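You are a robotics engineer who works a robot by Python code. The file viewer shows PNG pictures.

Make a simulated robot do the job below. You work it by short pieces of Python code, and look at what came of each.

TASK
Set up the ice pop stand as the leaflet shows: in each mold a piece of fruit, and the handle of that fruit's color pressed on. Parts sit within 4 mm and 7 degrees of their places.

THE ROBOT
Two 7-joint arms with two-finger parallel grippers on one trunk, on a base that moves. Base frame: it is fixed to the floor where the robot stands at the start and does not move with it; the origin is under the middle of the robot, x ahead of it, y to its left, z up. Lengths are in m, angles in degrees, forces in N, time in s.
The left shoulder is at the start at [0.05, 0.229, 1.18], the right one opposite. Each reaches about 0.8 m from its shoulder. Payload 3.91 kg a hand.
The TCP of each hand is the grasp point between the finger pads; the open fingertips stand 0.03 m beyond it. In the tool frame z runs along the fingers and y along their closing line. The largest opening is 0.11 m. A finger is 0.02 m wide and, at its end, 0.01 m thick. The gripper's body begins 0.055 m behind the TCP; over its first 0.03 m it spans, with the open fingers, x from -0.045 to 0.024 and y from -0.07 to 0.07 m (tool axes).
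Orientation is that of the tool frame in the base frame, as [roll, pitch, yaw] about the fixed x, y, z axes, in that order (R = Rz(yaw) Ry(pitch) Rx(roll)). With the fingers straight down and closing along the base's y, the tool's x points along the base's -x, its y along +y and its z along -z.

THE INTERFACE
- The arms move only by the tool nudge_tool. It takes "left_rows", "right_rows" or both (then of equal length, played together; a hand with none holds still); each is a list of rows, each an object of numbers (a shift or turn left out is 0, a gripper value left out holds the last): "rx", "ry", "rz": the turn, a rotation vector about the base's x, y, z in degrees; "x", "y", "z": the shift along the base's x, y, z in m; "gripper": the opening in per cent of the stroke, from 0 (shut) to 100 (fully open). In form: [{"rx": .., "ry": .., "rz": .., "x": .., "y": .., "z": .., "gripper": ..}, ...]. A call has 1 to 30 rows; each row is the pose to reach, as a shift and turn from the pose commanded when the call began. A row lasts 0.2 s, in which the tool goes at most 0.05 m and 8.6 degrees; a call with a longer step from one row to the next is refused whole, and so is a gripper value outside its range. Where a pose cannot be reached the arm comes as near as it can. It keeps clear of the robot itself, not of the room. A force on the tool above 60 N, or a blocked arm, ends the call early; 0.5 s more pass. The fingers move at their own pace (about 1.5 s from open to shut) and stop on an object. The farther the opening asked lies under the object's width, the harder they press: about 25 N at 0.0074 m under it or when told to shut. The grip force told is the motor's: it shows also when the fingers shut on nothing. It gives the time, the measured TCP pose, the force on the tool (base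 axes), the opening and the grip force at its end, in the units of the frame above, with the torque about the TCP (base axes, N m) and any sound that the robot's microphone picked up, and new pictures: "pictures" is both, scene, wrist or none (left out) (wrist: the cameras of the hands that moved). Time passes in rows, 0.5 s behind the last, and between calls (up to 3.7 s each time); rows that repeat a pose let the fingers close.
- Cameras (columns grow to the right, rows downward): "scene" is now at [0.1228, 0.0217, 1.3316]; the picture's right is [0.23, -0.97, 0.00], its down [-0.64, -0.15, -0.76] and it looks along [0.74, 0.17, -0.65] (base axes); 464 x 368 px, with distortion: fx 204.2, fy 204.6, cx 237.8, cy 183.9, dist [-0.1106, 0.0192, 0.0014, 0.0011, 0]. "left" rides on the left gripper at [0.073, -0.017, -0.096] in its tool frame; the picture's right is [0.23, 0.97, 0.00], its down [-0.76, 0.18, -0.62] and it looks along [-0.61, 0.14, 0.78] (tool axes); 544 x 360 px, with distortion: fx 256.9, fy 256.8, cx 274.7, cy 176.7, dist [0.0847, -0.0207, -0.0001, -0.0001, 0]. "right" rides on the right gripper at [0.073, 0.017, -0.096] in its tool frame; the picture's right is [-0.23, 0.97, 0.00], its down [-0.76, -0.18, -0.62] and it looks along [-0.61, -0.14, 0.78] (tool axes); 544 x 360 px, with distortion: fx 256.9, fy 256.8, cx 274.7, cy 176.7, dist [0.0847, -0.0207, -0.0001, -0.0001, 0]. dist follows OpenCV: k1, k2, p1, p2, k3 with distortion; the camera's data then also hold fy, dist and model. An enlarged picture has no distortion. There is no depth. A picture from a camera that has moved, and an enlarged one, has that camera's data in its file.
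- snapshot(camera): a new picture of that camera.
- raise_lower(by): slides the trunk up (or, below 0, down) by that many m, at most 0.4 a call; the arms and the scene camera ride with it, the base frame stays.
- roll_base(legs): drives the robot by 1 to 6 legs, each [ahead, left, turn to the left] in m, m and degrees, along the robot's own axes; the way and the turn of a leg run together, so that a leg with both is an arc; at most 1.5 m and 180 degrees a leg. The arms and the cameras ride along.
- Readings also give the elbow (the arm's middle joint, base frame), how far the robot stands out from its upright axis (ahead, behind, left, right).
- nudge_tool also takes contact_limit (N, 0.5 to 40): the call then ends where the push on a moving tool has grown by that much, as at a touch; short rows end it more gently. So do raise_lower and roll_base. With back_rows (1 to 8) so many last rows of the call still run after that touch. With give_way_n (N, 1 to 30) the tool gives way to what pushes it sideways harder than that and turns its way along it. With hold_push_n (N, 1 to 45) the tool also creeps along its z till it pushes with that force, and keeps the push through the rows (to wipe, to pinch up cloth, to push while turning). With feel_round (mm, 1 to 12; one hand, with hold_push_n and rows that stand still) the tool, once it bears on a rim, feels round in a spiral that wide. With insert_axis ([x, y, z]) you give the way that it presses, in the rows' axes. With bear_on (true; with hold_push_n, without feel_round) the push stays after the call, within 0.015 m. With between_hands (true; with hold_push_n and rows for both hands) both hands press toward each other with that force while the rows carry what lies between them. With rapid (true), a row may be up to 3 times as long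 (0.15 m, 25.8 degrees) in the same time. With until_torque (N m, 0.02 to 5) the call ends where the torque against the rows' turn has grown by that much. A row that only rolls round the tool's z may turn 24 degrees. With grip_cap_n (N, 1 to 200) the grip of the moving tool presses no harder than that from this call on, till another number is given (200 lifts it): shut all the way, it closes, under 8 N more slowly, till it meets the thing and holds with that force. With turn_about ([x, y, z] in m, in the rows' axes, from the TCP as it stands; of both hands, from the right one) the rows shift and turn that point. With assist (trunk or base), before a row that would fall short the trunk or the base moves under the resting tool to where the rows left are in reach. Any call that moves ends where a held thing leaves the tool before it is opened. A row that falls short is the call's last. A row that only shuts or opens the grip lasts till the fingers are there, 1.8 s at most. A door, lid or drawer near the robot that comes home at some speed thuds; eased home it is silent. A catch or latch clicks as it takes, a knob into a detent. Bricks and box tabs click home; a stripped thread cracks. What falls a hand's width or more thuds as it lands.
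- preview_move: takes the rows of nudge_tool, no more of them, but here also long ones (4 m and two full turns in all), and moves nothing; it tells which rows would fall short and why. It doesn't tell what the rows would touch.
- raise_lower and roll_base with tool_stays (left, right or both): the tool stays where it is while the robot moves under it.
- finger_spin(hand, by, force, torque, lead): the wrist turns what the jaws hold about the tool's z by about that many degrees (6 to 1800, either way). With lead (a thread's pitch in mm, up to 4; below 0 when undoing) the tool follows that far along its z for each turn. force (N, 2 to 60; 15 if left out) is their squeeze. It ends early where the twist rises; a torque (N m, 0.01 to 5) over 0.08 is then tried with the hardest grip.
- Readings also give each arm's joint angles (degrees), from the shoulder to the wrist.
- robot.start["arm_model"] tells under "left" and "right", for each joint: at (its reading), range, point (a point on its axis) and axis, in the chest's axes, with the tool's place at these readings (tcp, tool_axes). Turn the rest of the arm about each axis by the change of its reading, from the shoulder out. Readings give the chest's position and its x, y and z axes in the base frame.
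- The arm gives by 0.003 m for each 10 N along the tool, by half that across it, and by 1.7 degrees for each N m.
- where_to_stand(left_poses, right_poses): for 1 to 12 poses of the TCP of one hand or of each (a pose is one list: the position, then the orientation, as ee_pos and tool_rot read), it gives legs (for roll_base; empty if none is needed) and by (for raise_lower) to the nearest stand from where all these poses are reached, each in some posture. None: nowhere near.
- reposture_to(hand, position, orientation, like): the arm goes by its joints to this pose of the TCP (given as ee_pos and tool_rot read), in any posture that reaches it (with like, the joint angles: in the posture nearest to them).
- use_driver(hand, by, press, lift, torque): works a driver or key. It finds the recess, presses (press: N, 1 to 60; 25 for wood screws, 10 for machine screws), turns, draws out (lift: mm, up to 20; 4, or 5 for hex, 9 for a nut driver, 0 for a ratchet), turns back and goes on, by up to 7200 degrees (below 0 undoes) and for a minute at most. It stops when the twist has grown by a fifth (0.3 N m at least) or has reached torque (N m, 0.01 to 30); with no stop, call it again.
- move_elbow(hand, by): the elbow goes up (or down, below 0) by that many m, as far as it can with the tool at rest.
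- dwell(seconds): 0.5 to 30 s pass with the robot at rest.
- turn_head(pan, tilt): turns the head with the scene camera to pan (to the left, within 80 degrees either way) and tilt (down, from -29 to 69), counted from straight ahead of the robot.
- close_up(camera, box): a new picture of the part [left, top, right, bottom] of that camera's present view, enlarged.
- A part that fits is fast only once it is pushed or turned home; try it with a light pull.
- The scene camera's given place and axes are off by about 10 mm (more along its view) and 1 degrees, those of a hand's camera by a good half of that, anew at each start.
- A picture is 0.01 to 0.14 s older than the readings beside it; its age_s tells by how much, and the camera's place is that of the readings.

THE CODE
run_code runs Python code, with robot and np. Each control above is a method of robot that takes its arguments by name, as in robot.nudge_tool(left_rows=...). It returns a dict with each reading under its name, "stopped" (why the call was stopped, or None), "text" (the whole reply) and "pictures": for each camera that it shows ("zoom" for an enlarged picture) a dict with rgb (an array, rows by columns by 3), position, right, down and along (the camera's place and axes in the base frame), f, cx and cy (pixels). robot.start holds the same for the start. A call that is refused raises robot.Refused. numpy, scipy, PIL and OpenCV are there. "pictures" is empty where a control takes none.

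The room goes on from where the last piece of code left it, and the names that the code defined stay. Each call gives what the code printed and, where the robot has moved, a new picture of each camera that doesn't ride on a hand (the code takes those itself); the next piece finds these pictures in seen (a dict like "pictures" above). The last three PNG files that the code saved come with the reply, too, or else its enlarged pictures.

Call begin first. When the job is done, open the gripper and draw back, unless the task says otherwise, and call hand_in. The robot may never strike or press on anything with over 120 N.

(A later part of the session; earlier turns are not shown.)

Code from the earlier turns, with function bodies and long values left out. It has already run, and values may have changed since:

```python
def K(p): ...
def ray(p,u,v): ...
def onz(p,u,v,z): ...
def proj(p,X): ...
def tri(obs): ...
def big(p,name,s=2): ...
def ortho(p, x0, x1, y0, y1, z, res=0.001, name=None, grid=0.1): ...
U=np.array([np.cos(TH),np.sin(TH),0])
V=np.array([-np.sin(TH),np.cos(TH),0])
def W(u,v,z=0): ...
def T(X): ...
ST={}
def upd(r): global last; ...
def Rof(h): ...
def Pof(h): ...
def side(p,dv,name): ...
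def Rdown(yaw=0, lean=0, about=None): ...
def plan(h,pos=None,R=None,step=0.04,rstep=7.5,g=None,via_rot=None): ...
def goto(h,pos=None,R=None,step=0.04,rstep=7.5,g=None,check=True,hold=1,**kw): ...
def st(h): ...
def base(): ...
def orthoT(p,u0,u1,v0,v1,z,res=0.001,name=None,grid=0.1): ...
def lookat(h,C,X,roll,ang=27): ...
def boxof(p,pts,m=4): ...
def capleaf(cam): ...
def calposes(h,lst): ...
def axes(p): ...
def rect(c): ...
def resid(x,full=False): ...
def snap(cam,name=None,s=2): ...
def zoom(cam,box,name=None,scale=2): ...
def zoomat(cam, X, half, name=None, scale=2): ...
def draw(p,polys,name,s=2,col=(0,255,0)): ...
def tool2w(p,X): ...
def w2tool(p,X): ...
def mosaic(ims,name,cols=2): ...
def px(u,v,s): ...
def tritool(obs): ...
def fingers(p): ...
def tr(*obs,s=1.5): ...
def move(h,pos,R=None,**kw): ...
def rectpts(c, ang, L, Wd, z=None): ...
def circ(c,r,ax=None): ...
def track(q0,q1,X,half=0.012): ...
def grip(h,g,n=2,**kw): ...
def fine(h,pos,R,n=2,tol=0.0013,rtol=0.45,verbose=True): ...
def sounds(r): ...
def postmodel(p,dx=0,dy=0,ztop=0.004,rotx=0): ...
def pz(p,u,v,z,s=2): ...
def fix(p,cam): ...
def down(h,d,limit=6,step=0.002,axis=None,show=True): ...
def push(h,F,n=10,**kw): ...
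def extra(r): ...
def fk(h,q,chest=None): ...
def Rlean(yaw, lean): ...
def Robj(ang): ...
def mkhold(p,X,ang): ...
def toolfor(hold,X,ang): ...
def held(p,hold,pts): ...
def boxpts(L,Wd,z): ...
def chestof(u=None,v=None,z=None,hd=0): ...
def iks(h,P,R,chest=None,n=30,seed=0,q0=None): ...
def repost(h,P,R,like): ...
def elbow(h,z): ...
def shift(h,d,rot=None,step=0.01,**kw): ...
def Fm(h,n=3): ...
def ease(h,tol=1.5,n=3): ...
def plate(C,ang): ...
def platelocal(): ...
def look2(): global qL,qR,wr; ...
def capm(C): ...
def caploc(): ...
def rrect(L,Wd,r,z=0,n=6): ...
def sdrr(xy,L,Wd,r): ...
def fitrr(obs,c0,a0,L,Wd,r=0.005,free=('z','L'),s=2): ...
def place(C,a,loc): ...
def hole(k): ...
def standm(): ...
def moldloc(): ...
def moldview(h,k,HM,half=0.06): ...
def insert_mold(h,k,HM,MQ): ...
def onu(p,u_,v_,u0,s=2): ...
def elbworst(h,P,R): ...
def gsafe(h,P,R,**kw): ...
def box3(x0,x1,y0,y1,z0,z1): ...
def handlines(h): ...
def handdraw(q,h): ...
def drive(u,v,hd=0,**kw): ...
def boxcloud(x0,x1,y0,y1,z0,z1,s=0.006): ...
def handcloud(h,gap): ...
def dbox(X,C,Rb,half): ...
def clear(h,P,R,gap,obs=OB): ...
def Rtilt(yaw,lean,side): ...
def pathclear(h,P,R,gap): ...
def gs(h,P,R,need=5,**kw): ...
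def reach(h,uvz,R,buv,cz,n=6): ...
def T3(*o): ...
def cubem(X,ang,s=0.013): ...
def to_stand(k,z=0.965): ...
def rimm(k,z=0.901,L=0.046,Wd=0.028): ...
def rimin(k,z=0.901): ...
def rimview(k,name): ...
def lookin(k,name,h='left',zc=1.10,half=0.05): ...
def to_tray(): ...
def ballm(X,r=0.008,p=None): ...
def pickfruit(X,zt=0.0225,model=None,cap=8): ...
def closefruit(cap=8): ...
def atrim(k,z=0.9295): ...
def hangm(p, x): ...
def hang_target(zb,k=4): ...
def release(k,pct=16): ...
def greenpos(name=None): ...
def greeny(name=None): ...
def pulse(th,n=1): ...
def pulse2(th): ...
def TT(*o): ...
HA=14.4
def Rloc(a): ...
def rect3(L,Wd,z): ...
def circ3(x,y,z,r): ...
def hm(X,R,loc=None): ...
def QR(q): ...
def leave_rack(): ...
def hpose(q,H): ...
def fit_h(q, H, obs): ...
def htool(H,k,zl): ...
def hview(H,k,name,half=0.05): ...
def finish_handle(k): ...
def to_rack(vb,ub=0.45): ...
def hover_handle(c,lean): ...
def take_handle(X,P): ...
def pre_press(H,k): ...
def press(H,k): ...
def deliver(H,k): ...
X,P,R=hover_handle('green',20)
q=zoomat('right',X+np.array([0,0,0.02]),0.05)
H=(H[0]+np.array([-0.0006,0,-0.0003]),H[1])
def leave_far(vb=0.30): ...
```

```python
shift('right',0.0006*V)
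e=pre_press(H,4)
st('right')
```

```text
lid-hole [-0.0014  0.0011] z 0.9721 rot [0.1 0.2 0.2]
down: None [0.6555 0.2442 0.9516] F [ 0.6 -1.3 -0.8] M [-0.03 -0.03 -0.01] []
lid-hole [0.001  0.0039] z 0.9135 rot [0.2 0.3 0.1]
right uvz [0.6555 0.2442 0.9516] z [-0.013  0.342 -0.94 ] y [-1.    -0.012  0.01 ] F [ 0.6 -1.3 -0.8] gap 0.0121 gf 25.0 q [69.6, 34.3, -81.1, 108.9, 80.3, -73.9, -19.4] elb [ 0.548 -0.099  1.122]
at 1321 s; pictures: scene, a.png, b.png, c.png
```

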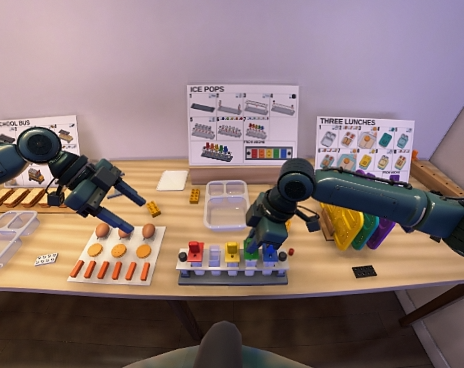

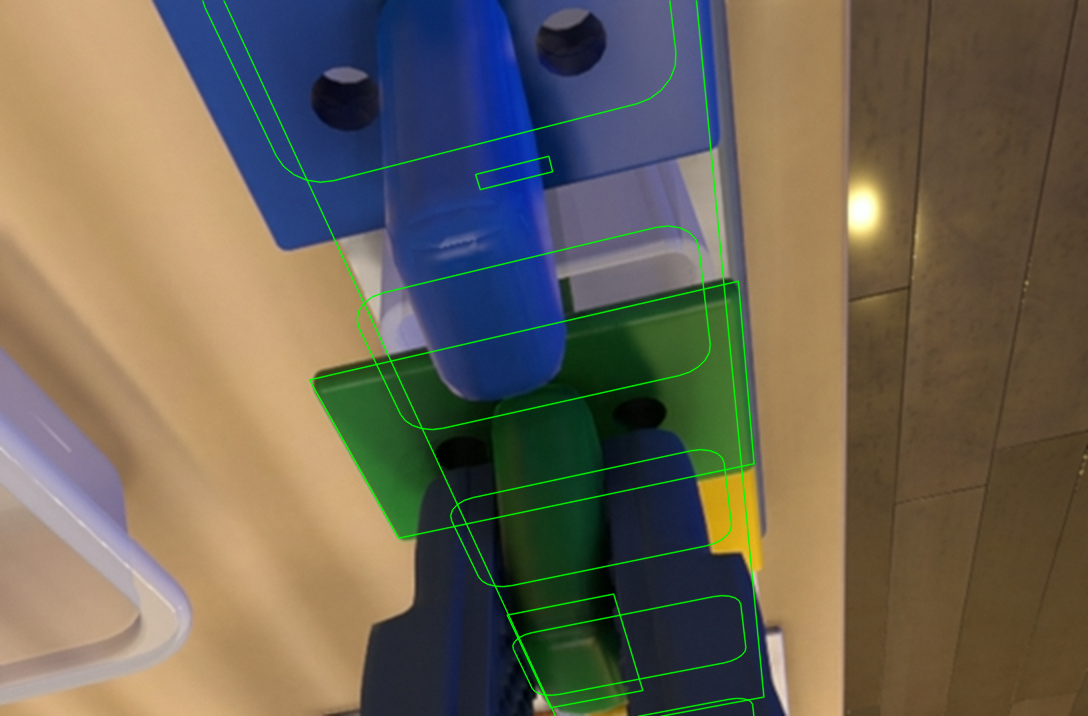

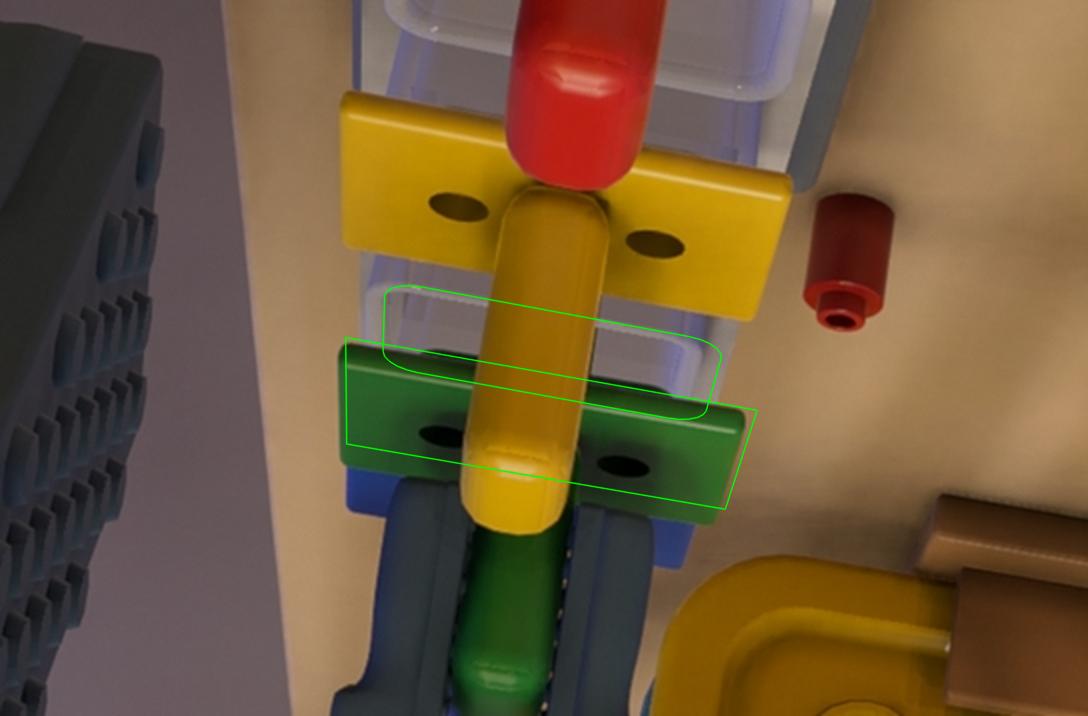

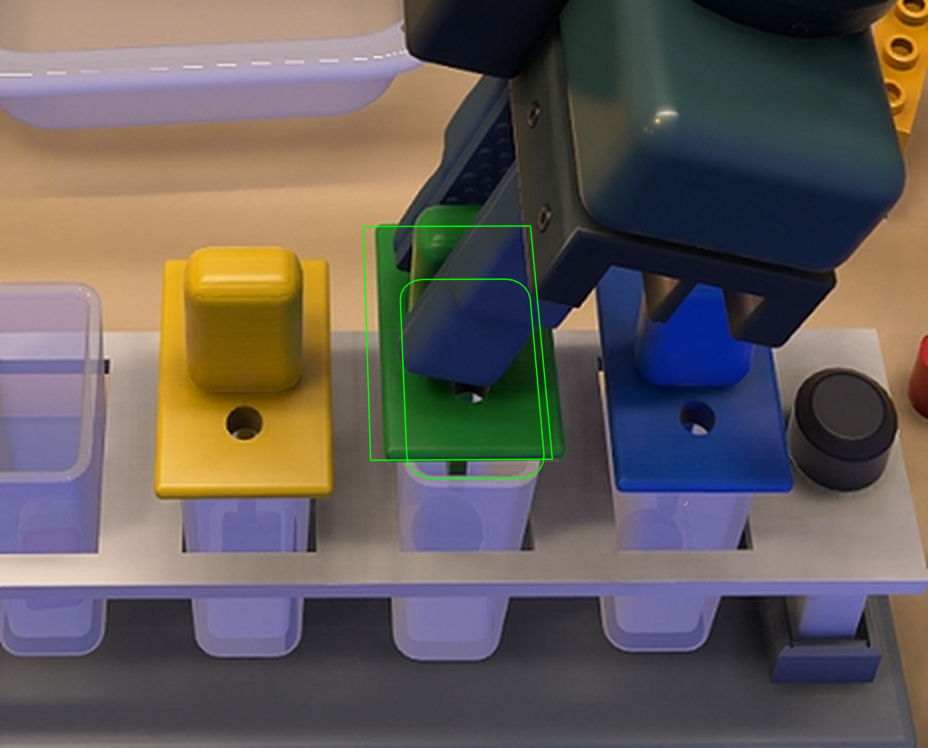

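```python
shift('right',-0.0016*U-0.0003*V)
q,e=hview(H,4,'a.png')
ST.pop('heard',None)
down('right',0.017,limit=5,step=0.001)
hd=ST.get('heard'); print('heard',hd)
q,e=hview(H,4,'a.png'); st('right')
if hd=='snap':
    finish_handle(4)
    shift('right',np.array([0,0,0.06]),step=0.02)
    goto('right',W(0.645,0.23,1.11),Rdown(10))
hs=zoomat('scene',hole(3)+np.array([0,0,0.02]),0.13,'b.png')
ql=zoomat('left',hole(4)+np.array([0,0,0.03]),0.06,'c.png')
```

```text
lid-hole [-0.0013  0.0009] z 0.9129 rot [0.1 0.1 0.3]
down: stopped in row 15 (right hand): the force on the tool changed by as much as was asked; the commanded pose now lies on the row's line, as far along as the tool got [0.6545 0.2415 0.9407] F [ 0.3 -0.1  0.1] M [ 0.04 -0.01  0.04] ['heard: snap']
heard snap
lid-hole [-0.0001  0.0012] z 0.9019 rot [0.6 0.1 0.4]
right uvz [0.6545 0.2415 0.9407] z [-0.013  0.352 -0.936] y [-1.    -0.015  0.008] F [ 0.3 -0.1  0.1] gap 0.0121 gf 25.1 q [68.1, 35.0, -81.5, 109.0, 79.2, -72.5, -20.3] elb [ 0.546 -0.103  1.116]
push: None [0.6544 0.2415 0.9404] F [-2.   0.2  9.9] M [ 0.05 -0.02  0.02] gap 0.0121
    ['stops so far: 3']
sank 0.0003 None [-2.0, -0.1, 9.9]
 ease F [-1.3 -0.1  9.5] [0.6544 0.2415 0.9404]
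 ease F [-1.1  0.4  6.1] [0.6565 0.2425 0.9401]
 ease F [0.8 0.9 2.5] [0.6564 0.242  0.9402]
right uvz [0.6564 0.242  0.9402] z [-0.009  0.345 -0.938] y [-1.    -0.005  0.008] F [ 0.6  0.6 -0.1] gap 0.0121 gf 25.0 q [68.2, 34.9, -81.5, 109.1, 78.9, -72.8, -19.6] elb [ 0.544 -0.102  1.115]
gap 0.0291 gf 0.0 F [ 0.2  0.3 -0.4]
down: None [0.6564 0.2418 0.9845] F [ 0.1  0.5 -0.9] M [-0.02 -0.03  0.  ] []
right uvz [0.6564 0.2418 0.9845] z [-0.009  0.345 -0.938] y [-1.    -0.005  0.008] F [ 0.1  0.5 -0.9] gap 0.0291 gf 0.1 q [72.2, 35.0, -78.2, 111.0, 83.3, -77.2, -17.8] elb [ 0.551 -0.106  1.131]
at 1337 s; pictures: scene, a.png, b.png, c.png
```

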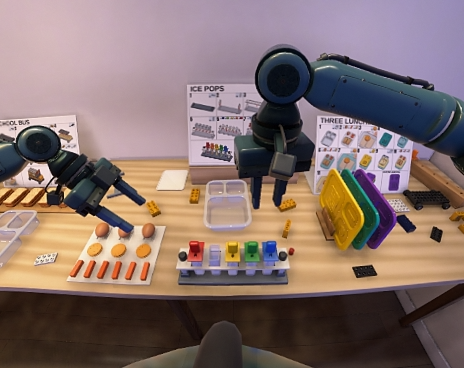

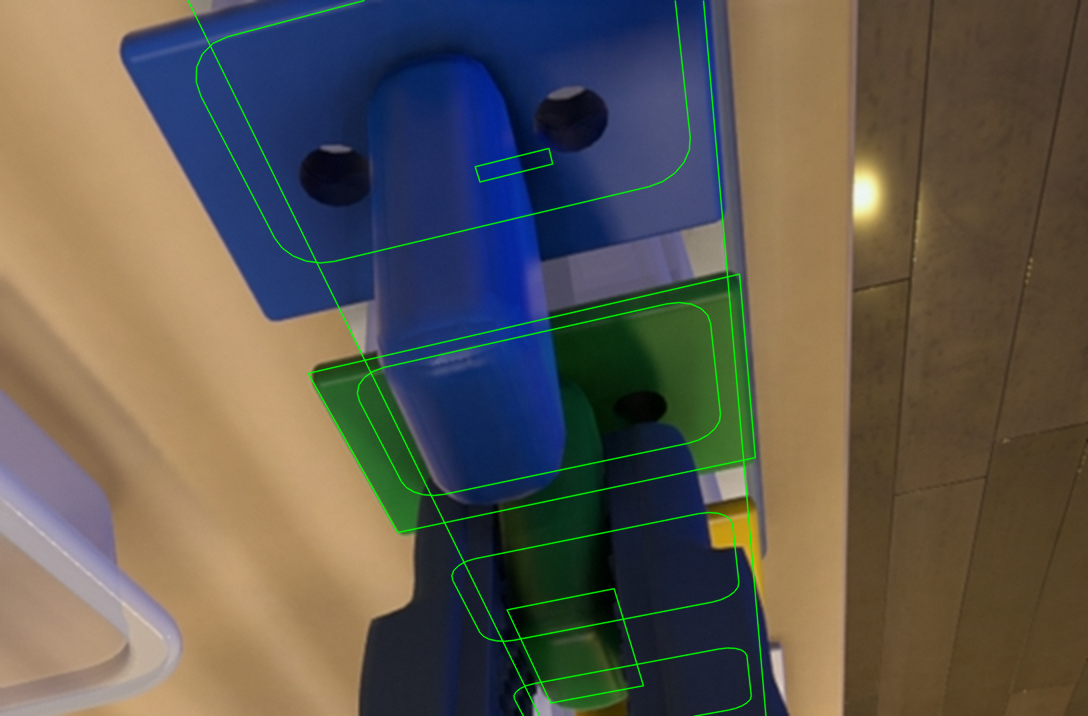

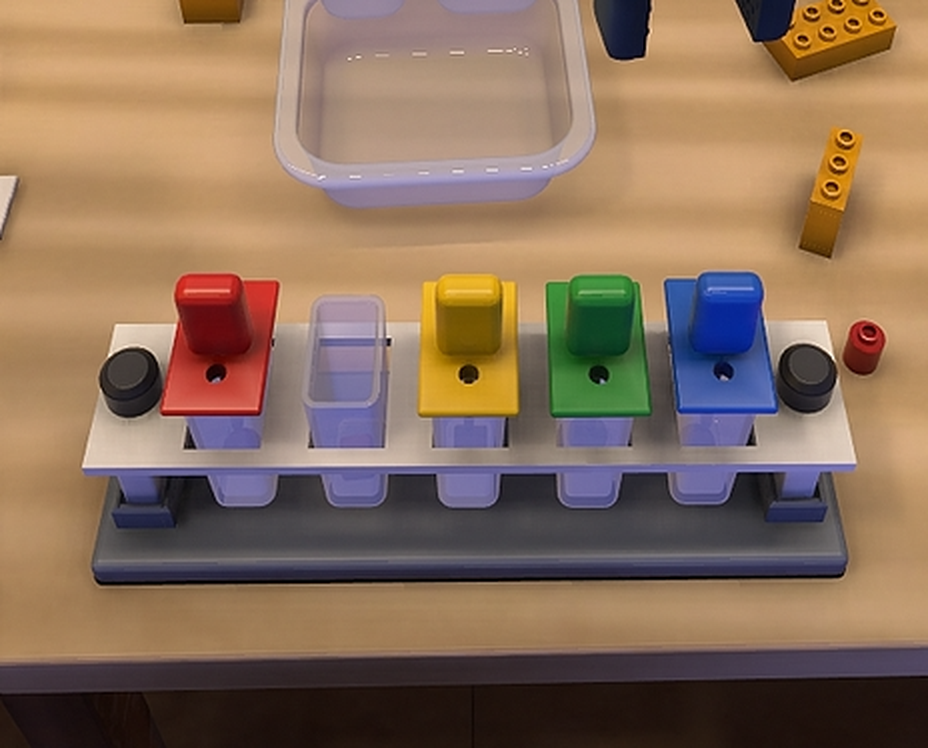

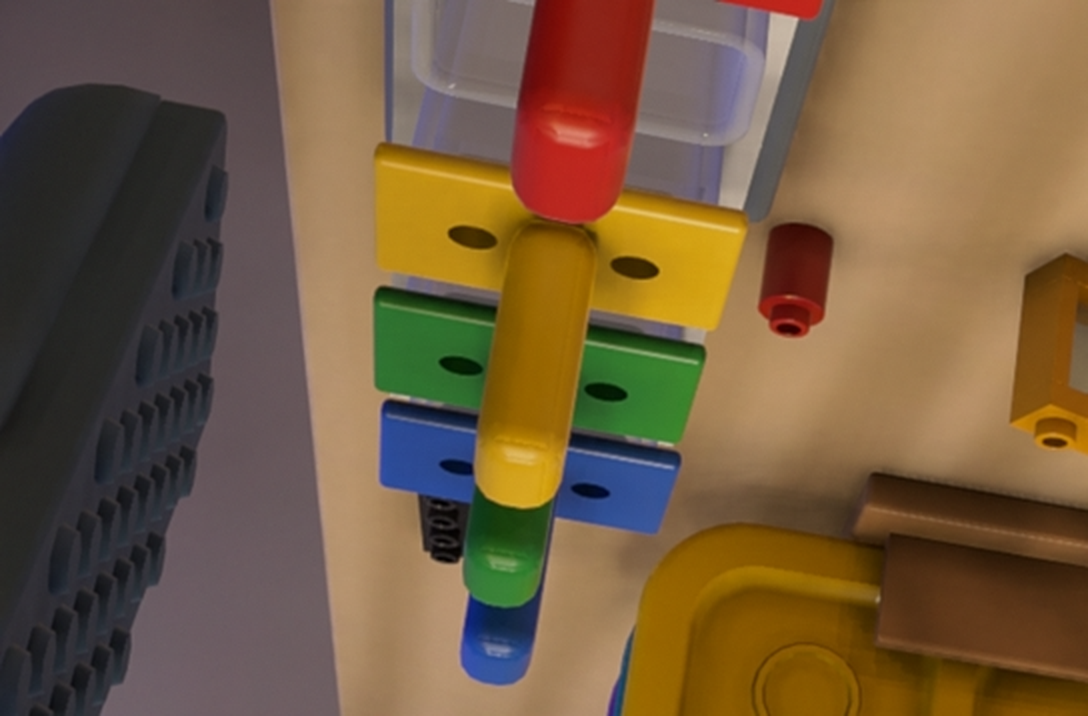

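```python
to_rack(-0.20,0.452)
upd(robot.turn_head(pan=-30,tilt=32))
X,P,R=hover_handle('orange',31); print(T(P))
gs('right',W(0.95,-0.50,1.02),Rlean(10,5))
gs('right',W(1.04,-0.59,0.99),Rlean(HA,15))
gs('right',P+np.array([0,0,0.06]),R)
move('right',P+np.array([0,0,0.036]),R)
q=zoomat('right',X+np.array([0,0,0.02]),0.05)
draw(q,hm(X,Rloc(HA-90))[:2],'a.png')
print(w2tool(q,X)); st('right')
```

```text
base uv [ 0.2784 -0.2008] hd -0.3 chest z 1.2107 out [0.449, 0.295, 0.509, 0.428]
base uv [ 0.4451 -0.2014] hd -0.2 chest z 1.1407 out [0.449, 0.295, 0.509, 0.427]
left uvz [ 0.8404 -0.0174  1.0887] z [-0.001  0.002 -1.   ] y [0.862 0.508 0.   ] F [ 0.  -0.4  0.9] gap 0.0667 gf 0.2 q [103.4, 47.9, -79.3, 113.5, 106.9, -105.1, 9.4] elb [0.72  0.243 1.198]
[ 1.1579 -0.5722  0.8983]
{'leaflet': 114, 'handles': 133, 'wall': 252, 'side': 210}
reach 0.446 worst elbow v -0.674
right uvz [ 0.9479 -0.5011  1.0187] z [ 0.083  0.01  -0.996] y [-0.177  0.984 -0.005] F [0.4 0.2 0.2] gap 0.0291 gf 0.1 q [93.6, 55.6, -82.8, 94.6, 90.4, -95.7, 28.6] elb [ 0.691 -0.675  1.156]
{'leaflet': 101, 'handles': 74, 'wall': 172, 'side': 114}
reach 0.522 worst elbow v -0.676
err [0.0009 0.004  0.0006]
right uvz [ 1.0409 -0.586   0.9906] z [ 0.25   0.067 -0.966] y [-0.246  0.969  0.003] F [-0.1 -0.1 -0.3] gap 0.0291 gf 0.1 q [88.0, 52.8, -80.5, 70.1, 85.7, -82.2, 2.5] elb [ 0.702 -0.666  1.139]
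{'leaflet': 82, 'handles': 43, 'wall': 59, 'side': 118}
reach 0.587 worst elbow v -0.666
right uvz [ 1.1572 -0.5737  0.9578] z [ 0.494  0.13  -0.86 ] y [-0.255  0.967  0.   ] F [-0.4 -1.2 -0.4] gap 0.0291 gf 0.0 q [83.8, 35.0, -77.2, 38.7, 86.6, -61.7, -13.7] elb [ 0.766 -0.592  1.117]
err [ 0.0029 -0.0002  0.0007]
[ 0.0279 -0.0004  0.0657]
right uvz [ 1.1574 -0.5737  0.9322] z [ 0.497  0.129 -0.858] y [-0.255  0.967 -0.001] F [ 0.3  1.1 -0.4] gap 0.0291 gf 0.2 q [81.1, 35.0, -76.6, 38.7, 86.2, -59.2, -14.1] elb [ 0.762 -0.592  1.102]
at 1356 s; pictures: scene, a.png
```

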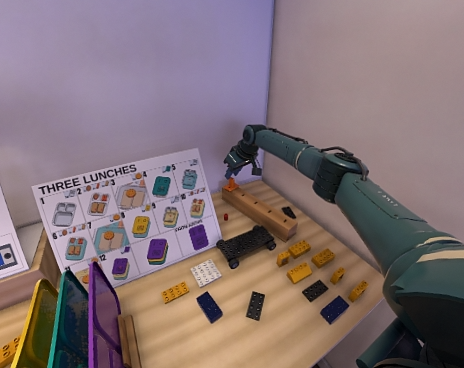

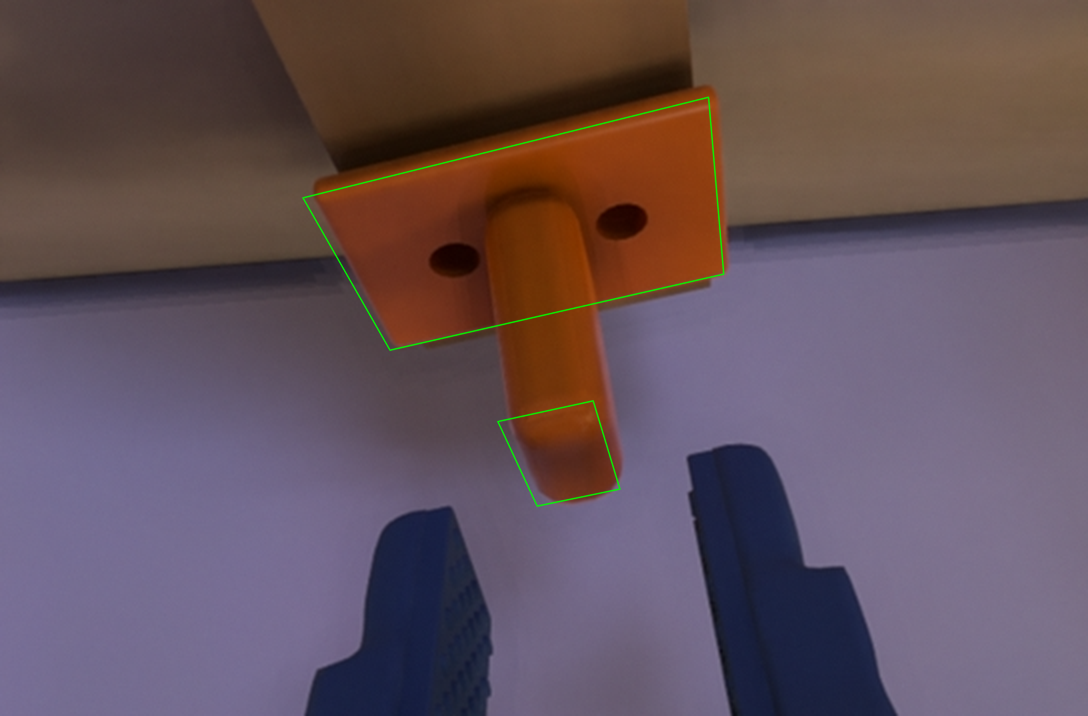

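```python
X=X-0.0008*U+0.0005*V
shift('right',0.0008*V-0.001*U)
H,qh=take_handle(X,P)
print(H[0])
```

```text
down: None [ 1.1565 -0.5739  0.897 ] F [-0.1 -0.2  0.2] M [-0.03 -0.01 -0.04] []
[0.0094 0.0018 0.0354]
gap 0.0124 gf 24.8 F [ 0.3 -0.1  0.2]
right uvz [ 1.1568 -0.5725  0.8985] z [ 0.497  0.129 -0.858] y [-0.255  0.967 -0.001] F [ 0.3 -0.1  0.2] gap 0.0124 gf 24.8 q [78.5, 33.9, -79.2, 36.7, 88.7, -54.9, -15.5] elb [ 0.763 -0.59   1.091]
down: None [ 1.1557 -0.5721  0.9662] F [-0.1  0.1  0.3] M [ 0.02 -0.01 -0.01] []
right uvz [ 1.1557 -0.5721  0.9662] z [ 0.497  0.129 -0.858] y [-0.255  0.967 -0.001] F [-0.1  0.1  0.3] gap 0.0124 gf 24.6 q [84.6, 36.0, -77.9, 40.9, 86.6, -62.1, -12.2] elb [ 0.76  -0.601  1.12 ]
[0.0109 0.     0.0346]
at 1367 s; pictures: scene, a.png, b.png, c.png
```

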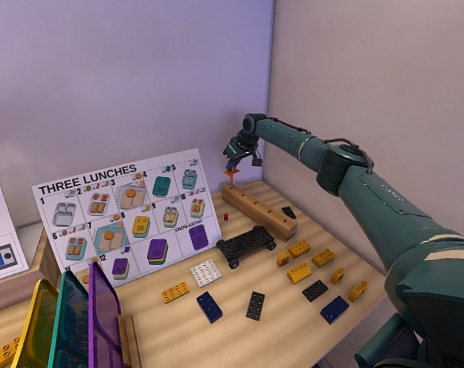

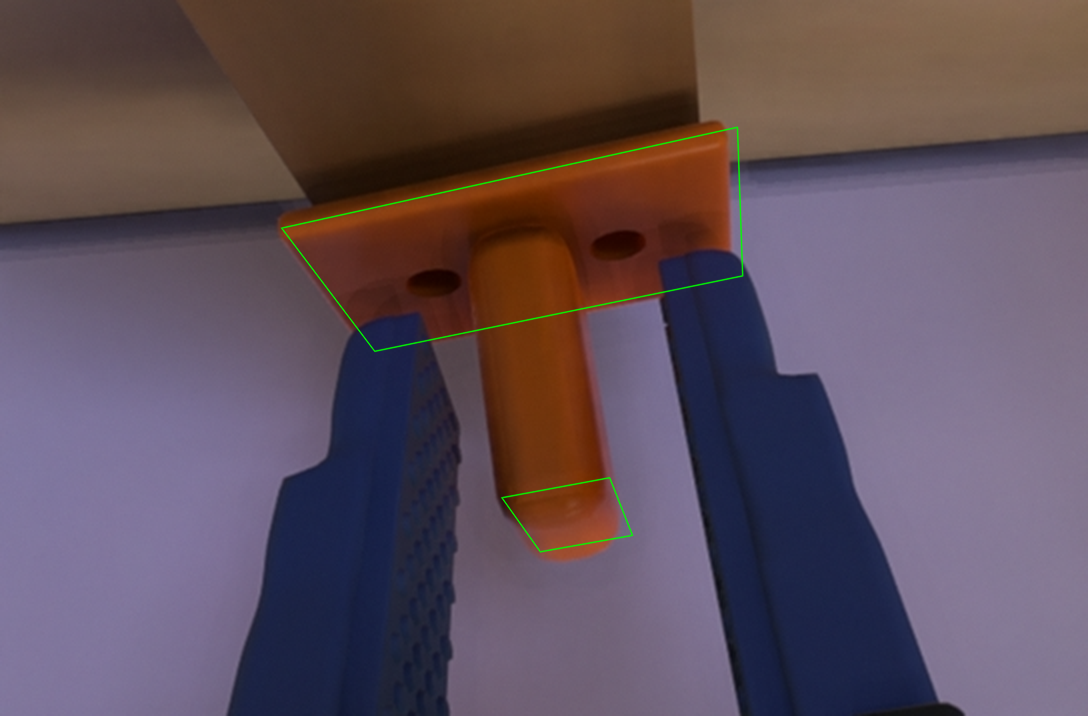

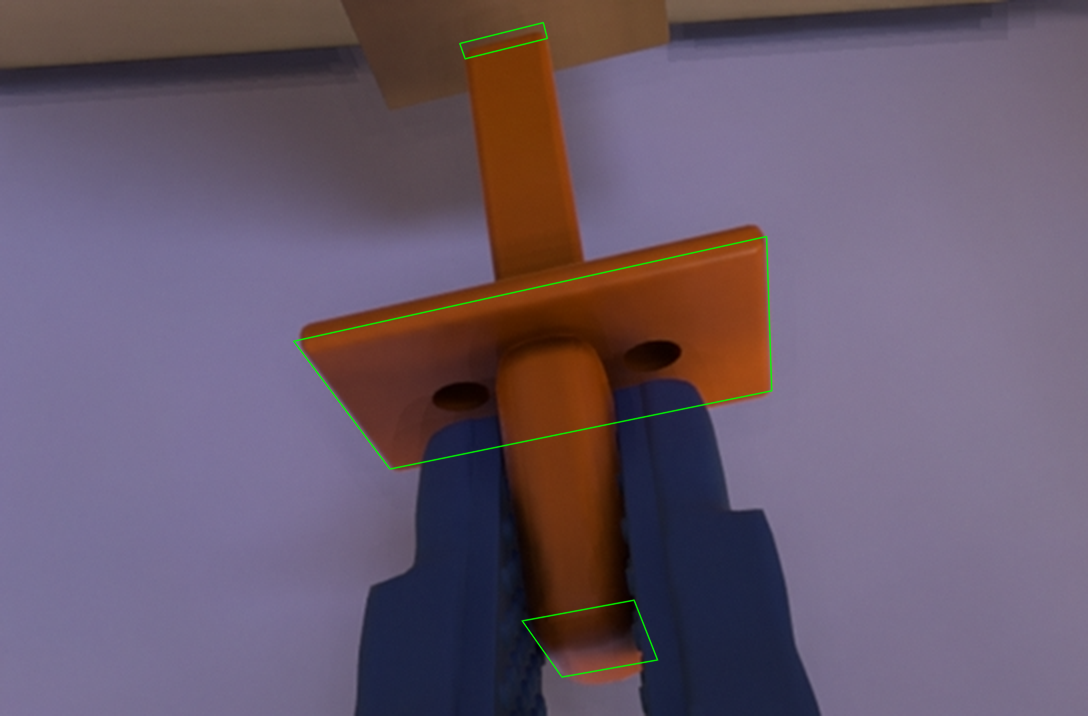

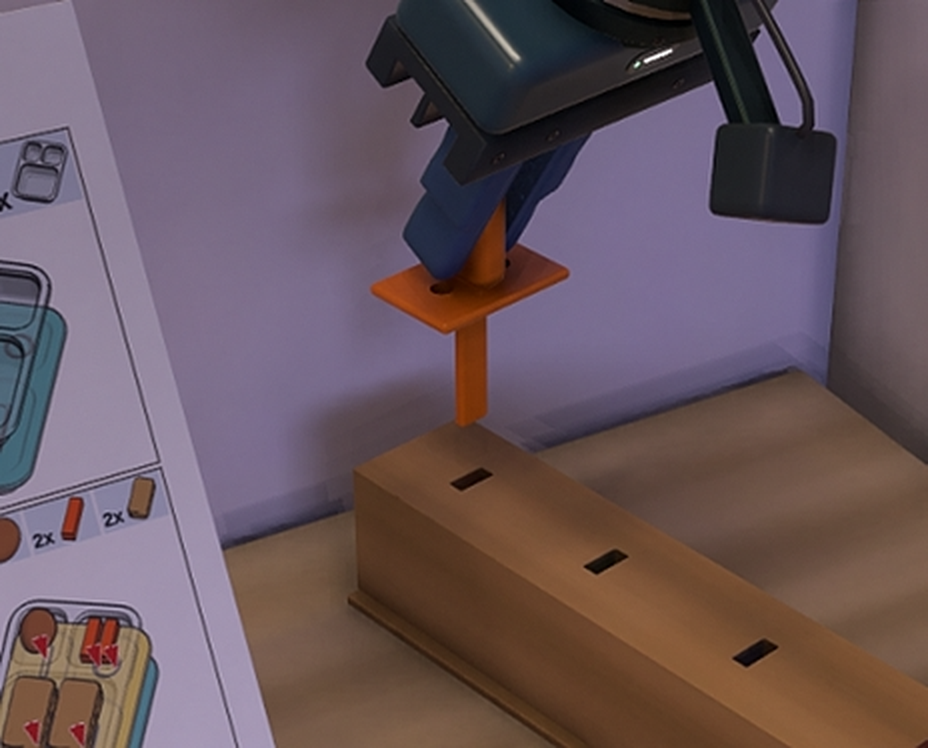

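```python
leave_far(0.335)
deliver(H,2)
```

```text
{'leaflet': 79, 'handles': 77, 'wall': 63, 'side': 104}
reach 0.51 worst elbow v -0.681
right uvz [ 1.0199 -0.5975  1.0209] z [ 0.251  0.061 -0.966] y [-0.243  0.97  -0.002] F [-0.8  0.4  0. ] gap 0.0124 gf 24.7 q [90.8, 56.9, -79.6, 74.8, 86.6, -85.8, 3.3] elb [ 0.685 -0.679  1.148]
{'leaflet': 122, 'handles': 105, 'wall': 192, 'side': 107}
reach 0.424 worst elbow v -0.685
right uvz [ 0.9395 -0.4911  1.0491] z [ 0.172  0.036 -0.984] y [-0.178  0.984  0.005] F [-1.4 -0.6 -0.6] gap 0.0124 gf 25.1 q [96.5, 57.6, -80.7, 99.9, 90.9, -95.2, 31.9] elb [ 0.678 -0.681  1.162]
{'leaflet': 134, 'handles': 167, 'wall': 268, 'side': 217}
reach 0.374 worst elbow v -0.683
err [-0.0016 -0.0012 -0.003 ]
right uvz [ 0.8489 -0.3252  1.077 ] z [ 0.087  0.019 -0.996] y [-0.176  0.984  0.003] F [-0.1 -0.3 -0.4] gap 0.0124 gf 24.9 q [102.5, 38.4, -80.0, 112.9, 101.6, -100.2, 65.9] elb [ 0.749 -0.609  1.194]
base uv [ 0.2544 -0.2024] hd -0.1 chest z 1.1384 out [0.448, 0.295, 0.509, 0.469]
base uv [ 0.2512 -0.1984] hd 0.0 chest z 1.2034 out [0.449, 0.295, 0.509, 0.469]
base uv [0.2544 0.3553] hd 0.1 chest z 1.203 out [0.449, 0.295, 0.509, 0.469]
right uvz [0.6551 0.3314 1.0071] z [-0.008  0.515 -0.857] y [-1.    -0.011  0.003] F [-0.  -0.2 -0.1] gap 0.0124 gf 25.2 q [71.8, 36.7, -76.8, 112.2, 87.0, -67.8, -18.7] elb [ 0.552 -0.047  1.136]
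lid-hole [-0.0001  0.0025] z 0.9726 rot [0.  0.2 0. ]
at 1389 s; pictures: scene, a.png, b.png, c.png
```

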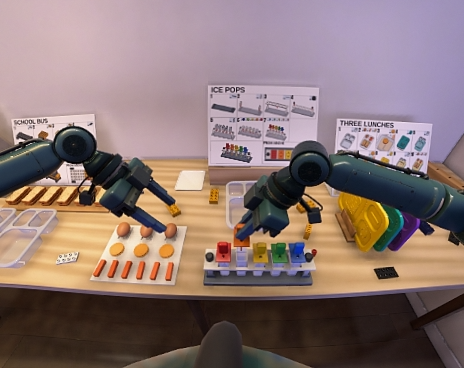

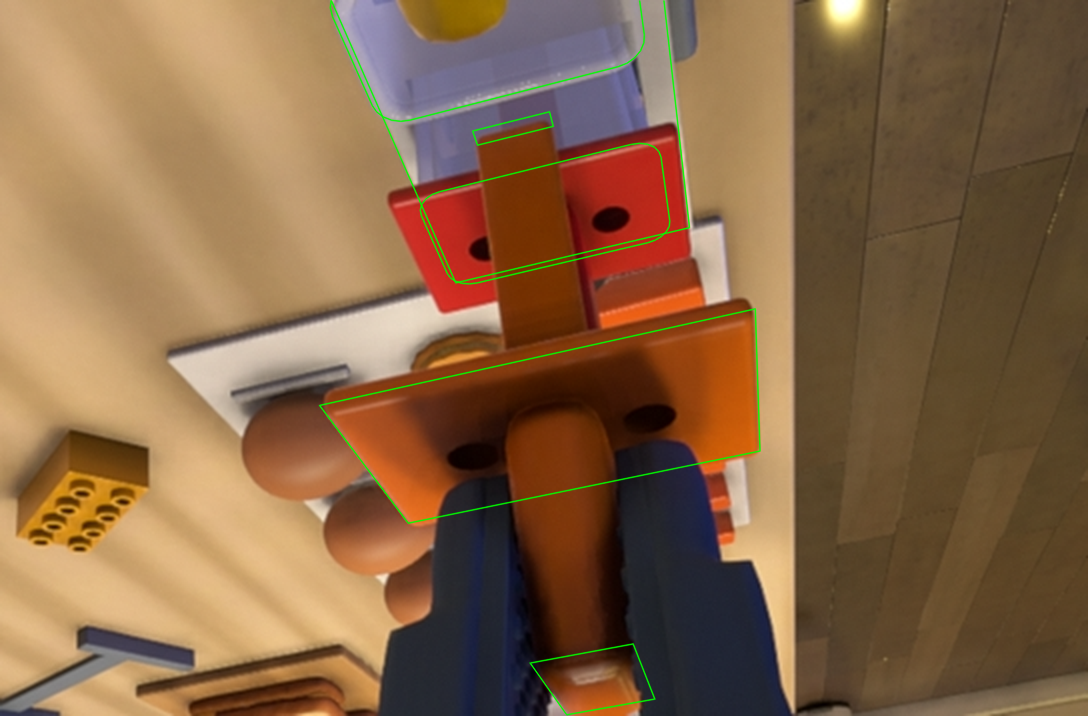

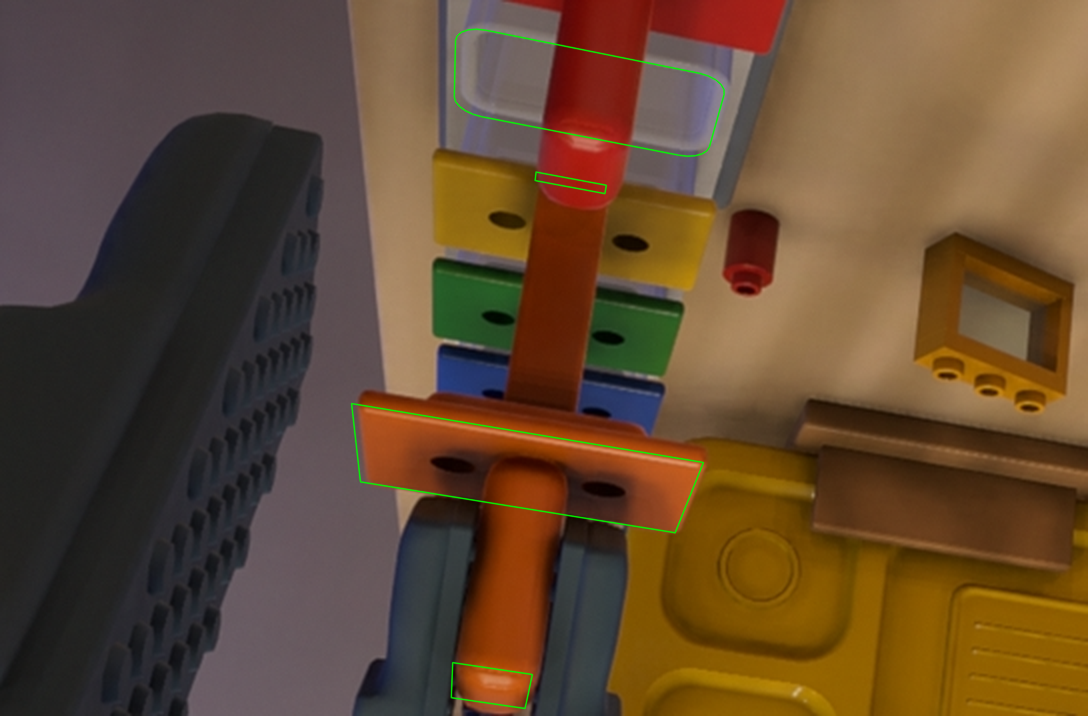

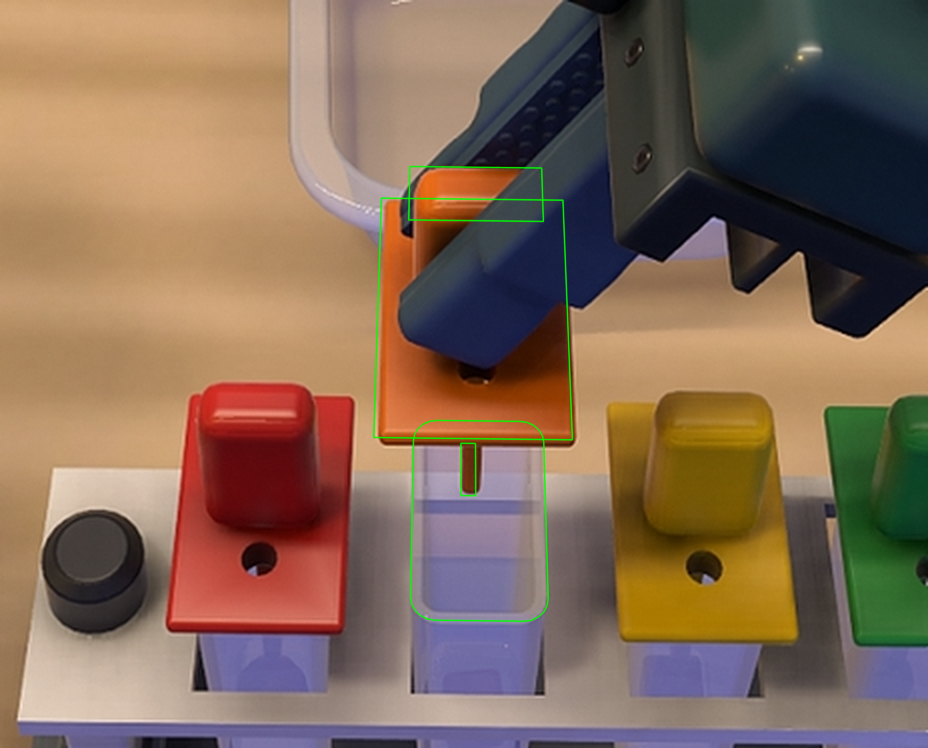

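```python
shift('right',-0.0018*V)
e=pre_press(H,2)
st('right')
```

```text
lid-hole [-0.0008 -0.0002] z 0.9716 rot [-0.2  0.2 -0. ]
down: None [0.6574 0.3287 0.9491] F [-0.3  0.1 -0.1] M [ 0.02  0.02 -0.01] []
lid-hole [ 0.0013 -0.0017] z 0.9142 rot [0.  0.1 0. ]
right uvz [0.6574 0.3287 0.9491] z [-0.005  0.515 -0.857] y [-1.   -0.01 -0.  ] F [-0.3  0.1 -0.1] gap 0.0124 gf 25.2 q [66.9, 36.9, -81.1, 109.4, 82.3, -62.2, -22.4] elb [ 0.543 -0.042  1.118]
at 1394 s; pictures: scene, a.png, b.png, c.png
```

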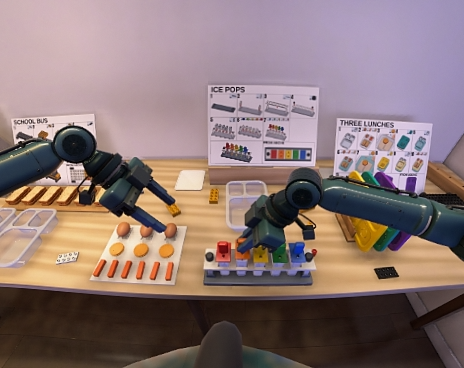

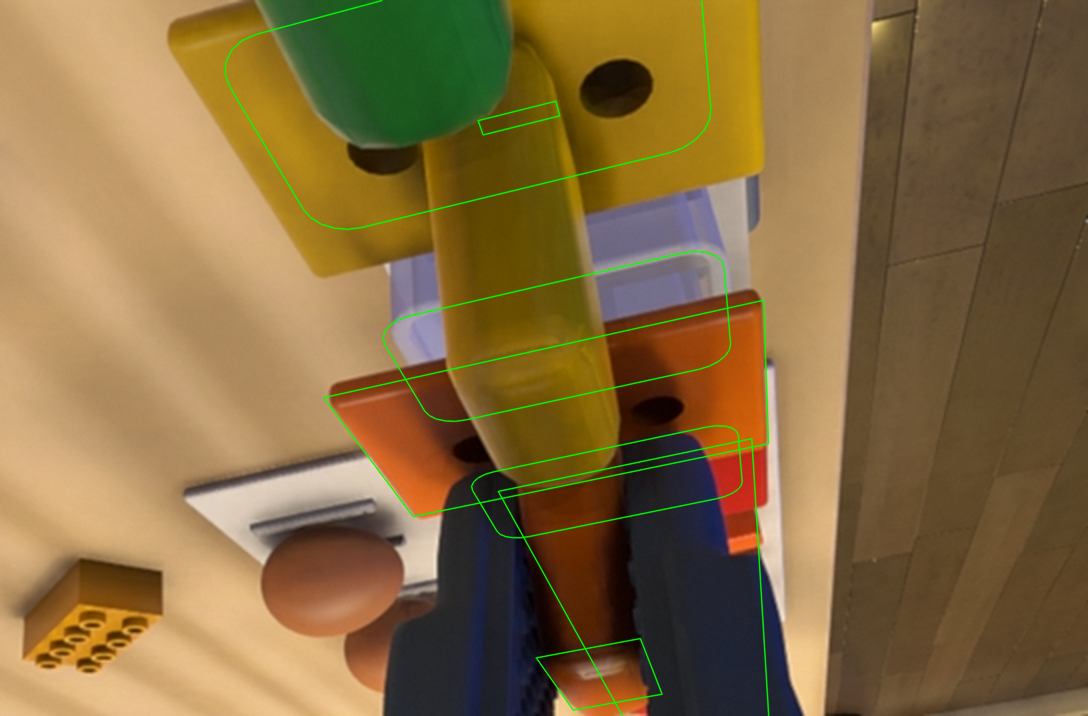

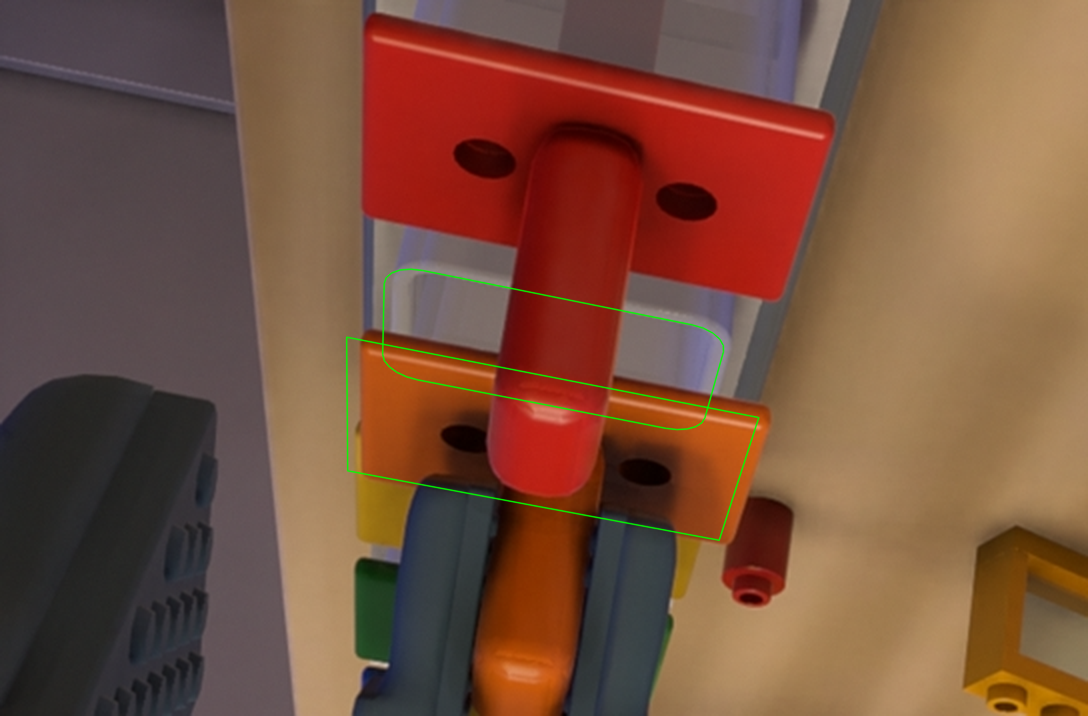

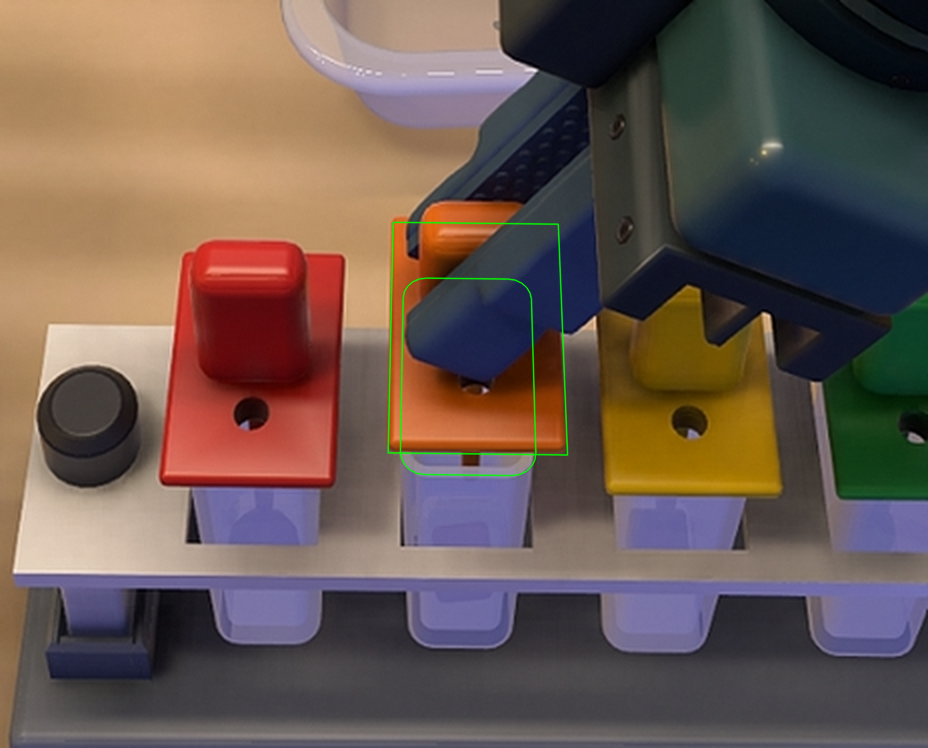

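```python
shift('right',-0.0017*U+0.0012*V)
q,e=hview(H,2,'a.png')
hd=None
if abs(e[0])<0.0028 and abs(e[1])<0.0022:
    ST.pop('heard',None)
    down('right',0.016,limit=5,step=0.001)
    hd=ST.get('heard'); print('heard',hd)
    q,e=hview(H,2,'a.png'); st('right')
if hd=='snap':
    finish_handle(2)
    shift('right',np.array([0,0,0.06]),step=0.02)
    goto('right',W(0.645,0.20,1.11),Rdown(10))
hs=zoomat('scene',hole(3)+np.array([0,0,0.02]),0.13,'b.png')
ql=zoomat('left',hole(3)+np.array([0,0,0.03]),0.07,'c.png')
```

```text
lid-hole [-0.0006 -0.0004] z 0.9153 rot [-0.1  0.2 -0.1]
down: stopped in row 16 (right hand): the force on the tool changed by as much as was asked; the commanded pose now lies on the row's line, as far along as the tool got [0.653  0.3299 0.9391] F [-0.   0.5  0.2] M [-0.   -0.01  0.  ] ['heard: snap']
heard snap
lid-hole [-0.0018 -0.0006] z 0.9035 rot [ 0.2 -0.3  0. ]
right uvz [0.653  0.3299 0.9391] z [-0.     0.515 -0.857] y [-1.    -0.01  -0.006] F [-0.   0.5  0.2] gap 0.0124 gf 25.3 q [65.5, 37.0, -81.7, 109.6, 80.3, -60.8, -22.2] elb [ 0.541 -0.048  1.11 ]
push: None [0.6531 0.3296 0.9388] F [ 1.3 -0.6  8.7] M [-0.05 -0.03  0.  ] gap 0.0124
    ['stops so far: 3']
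sank 0.0003 None [1.4, -0.4, 8.7]
 ease F [ 1.2 -0.8  9.6] [0.653  0.3298 0.9388]
 ease F [0.4 1.4 5.3] [0.6542 0.3288 0.937 ]
 ease F [1.2 0.5 3.6] [0.6537 0.3287 0.937 ]
right uvz [0.6536 0.3286 0.937 ] z [-0.005  0.521 -0.854] y [-1.    -0.011 -0.001] F [1.2 0.8 3.2] gap 0.0124 gf 25.2 q [65.2, 37.3, -81.5, 109.6, 80.8, -60.6, -22.7] elb [ 0.538 -0.048  1.107]
gap 0.0294 gf 0.1 F [-0.6  0.3  0.3]
down: None [0.6541 0.3295 0.9828] F [-1.2  0.8  0. ] M [ 0.    0.   -0.01] []
right uvz [0.6541 0.3295 0.9828] z [-0.004  0.512 -0.859] y [-1.    -0.01  -0.001] F [-1.2  0.8  0. ] gap 0.0294 gf 0.0 q [69.3, 37.5, -78.5, 112.1, 84.4, -65.4, -20.0] elb [ 0.545 -0.048  1.126]
at 1411 s; pictures: scene, a.png, b.png, c.png
```

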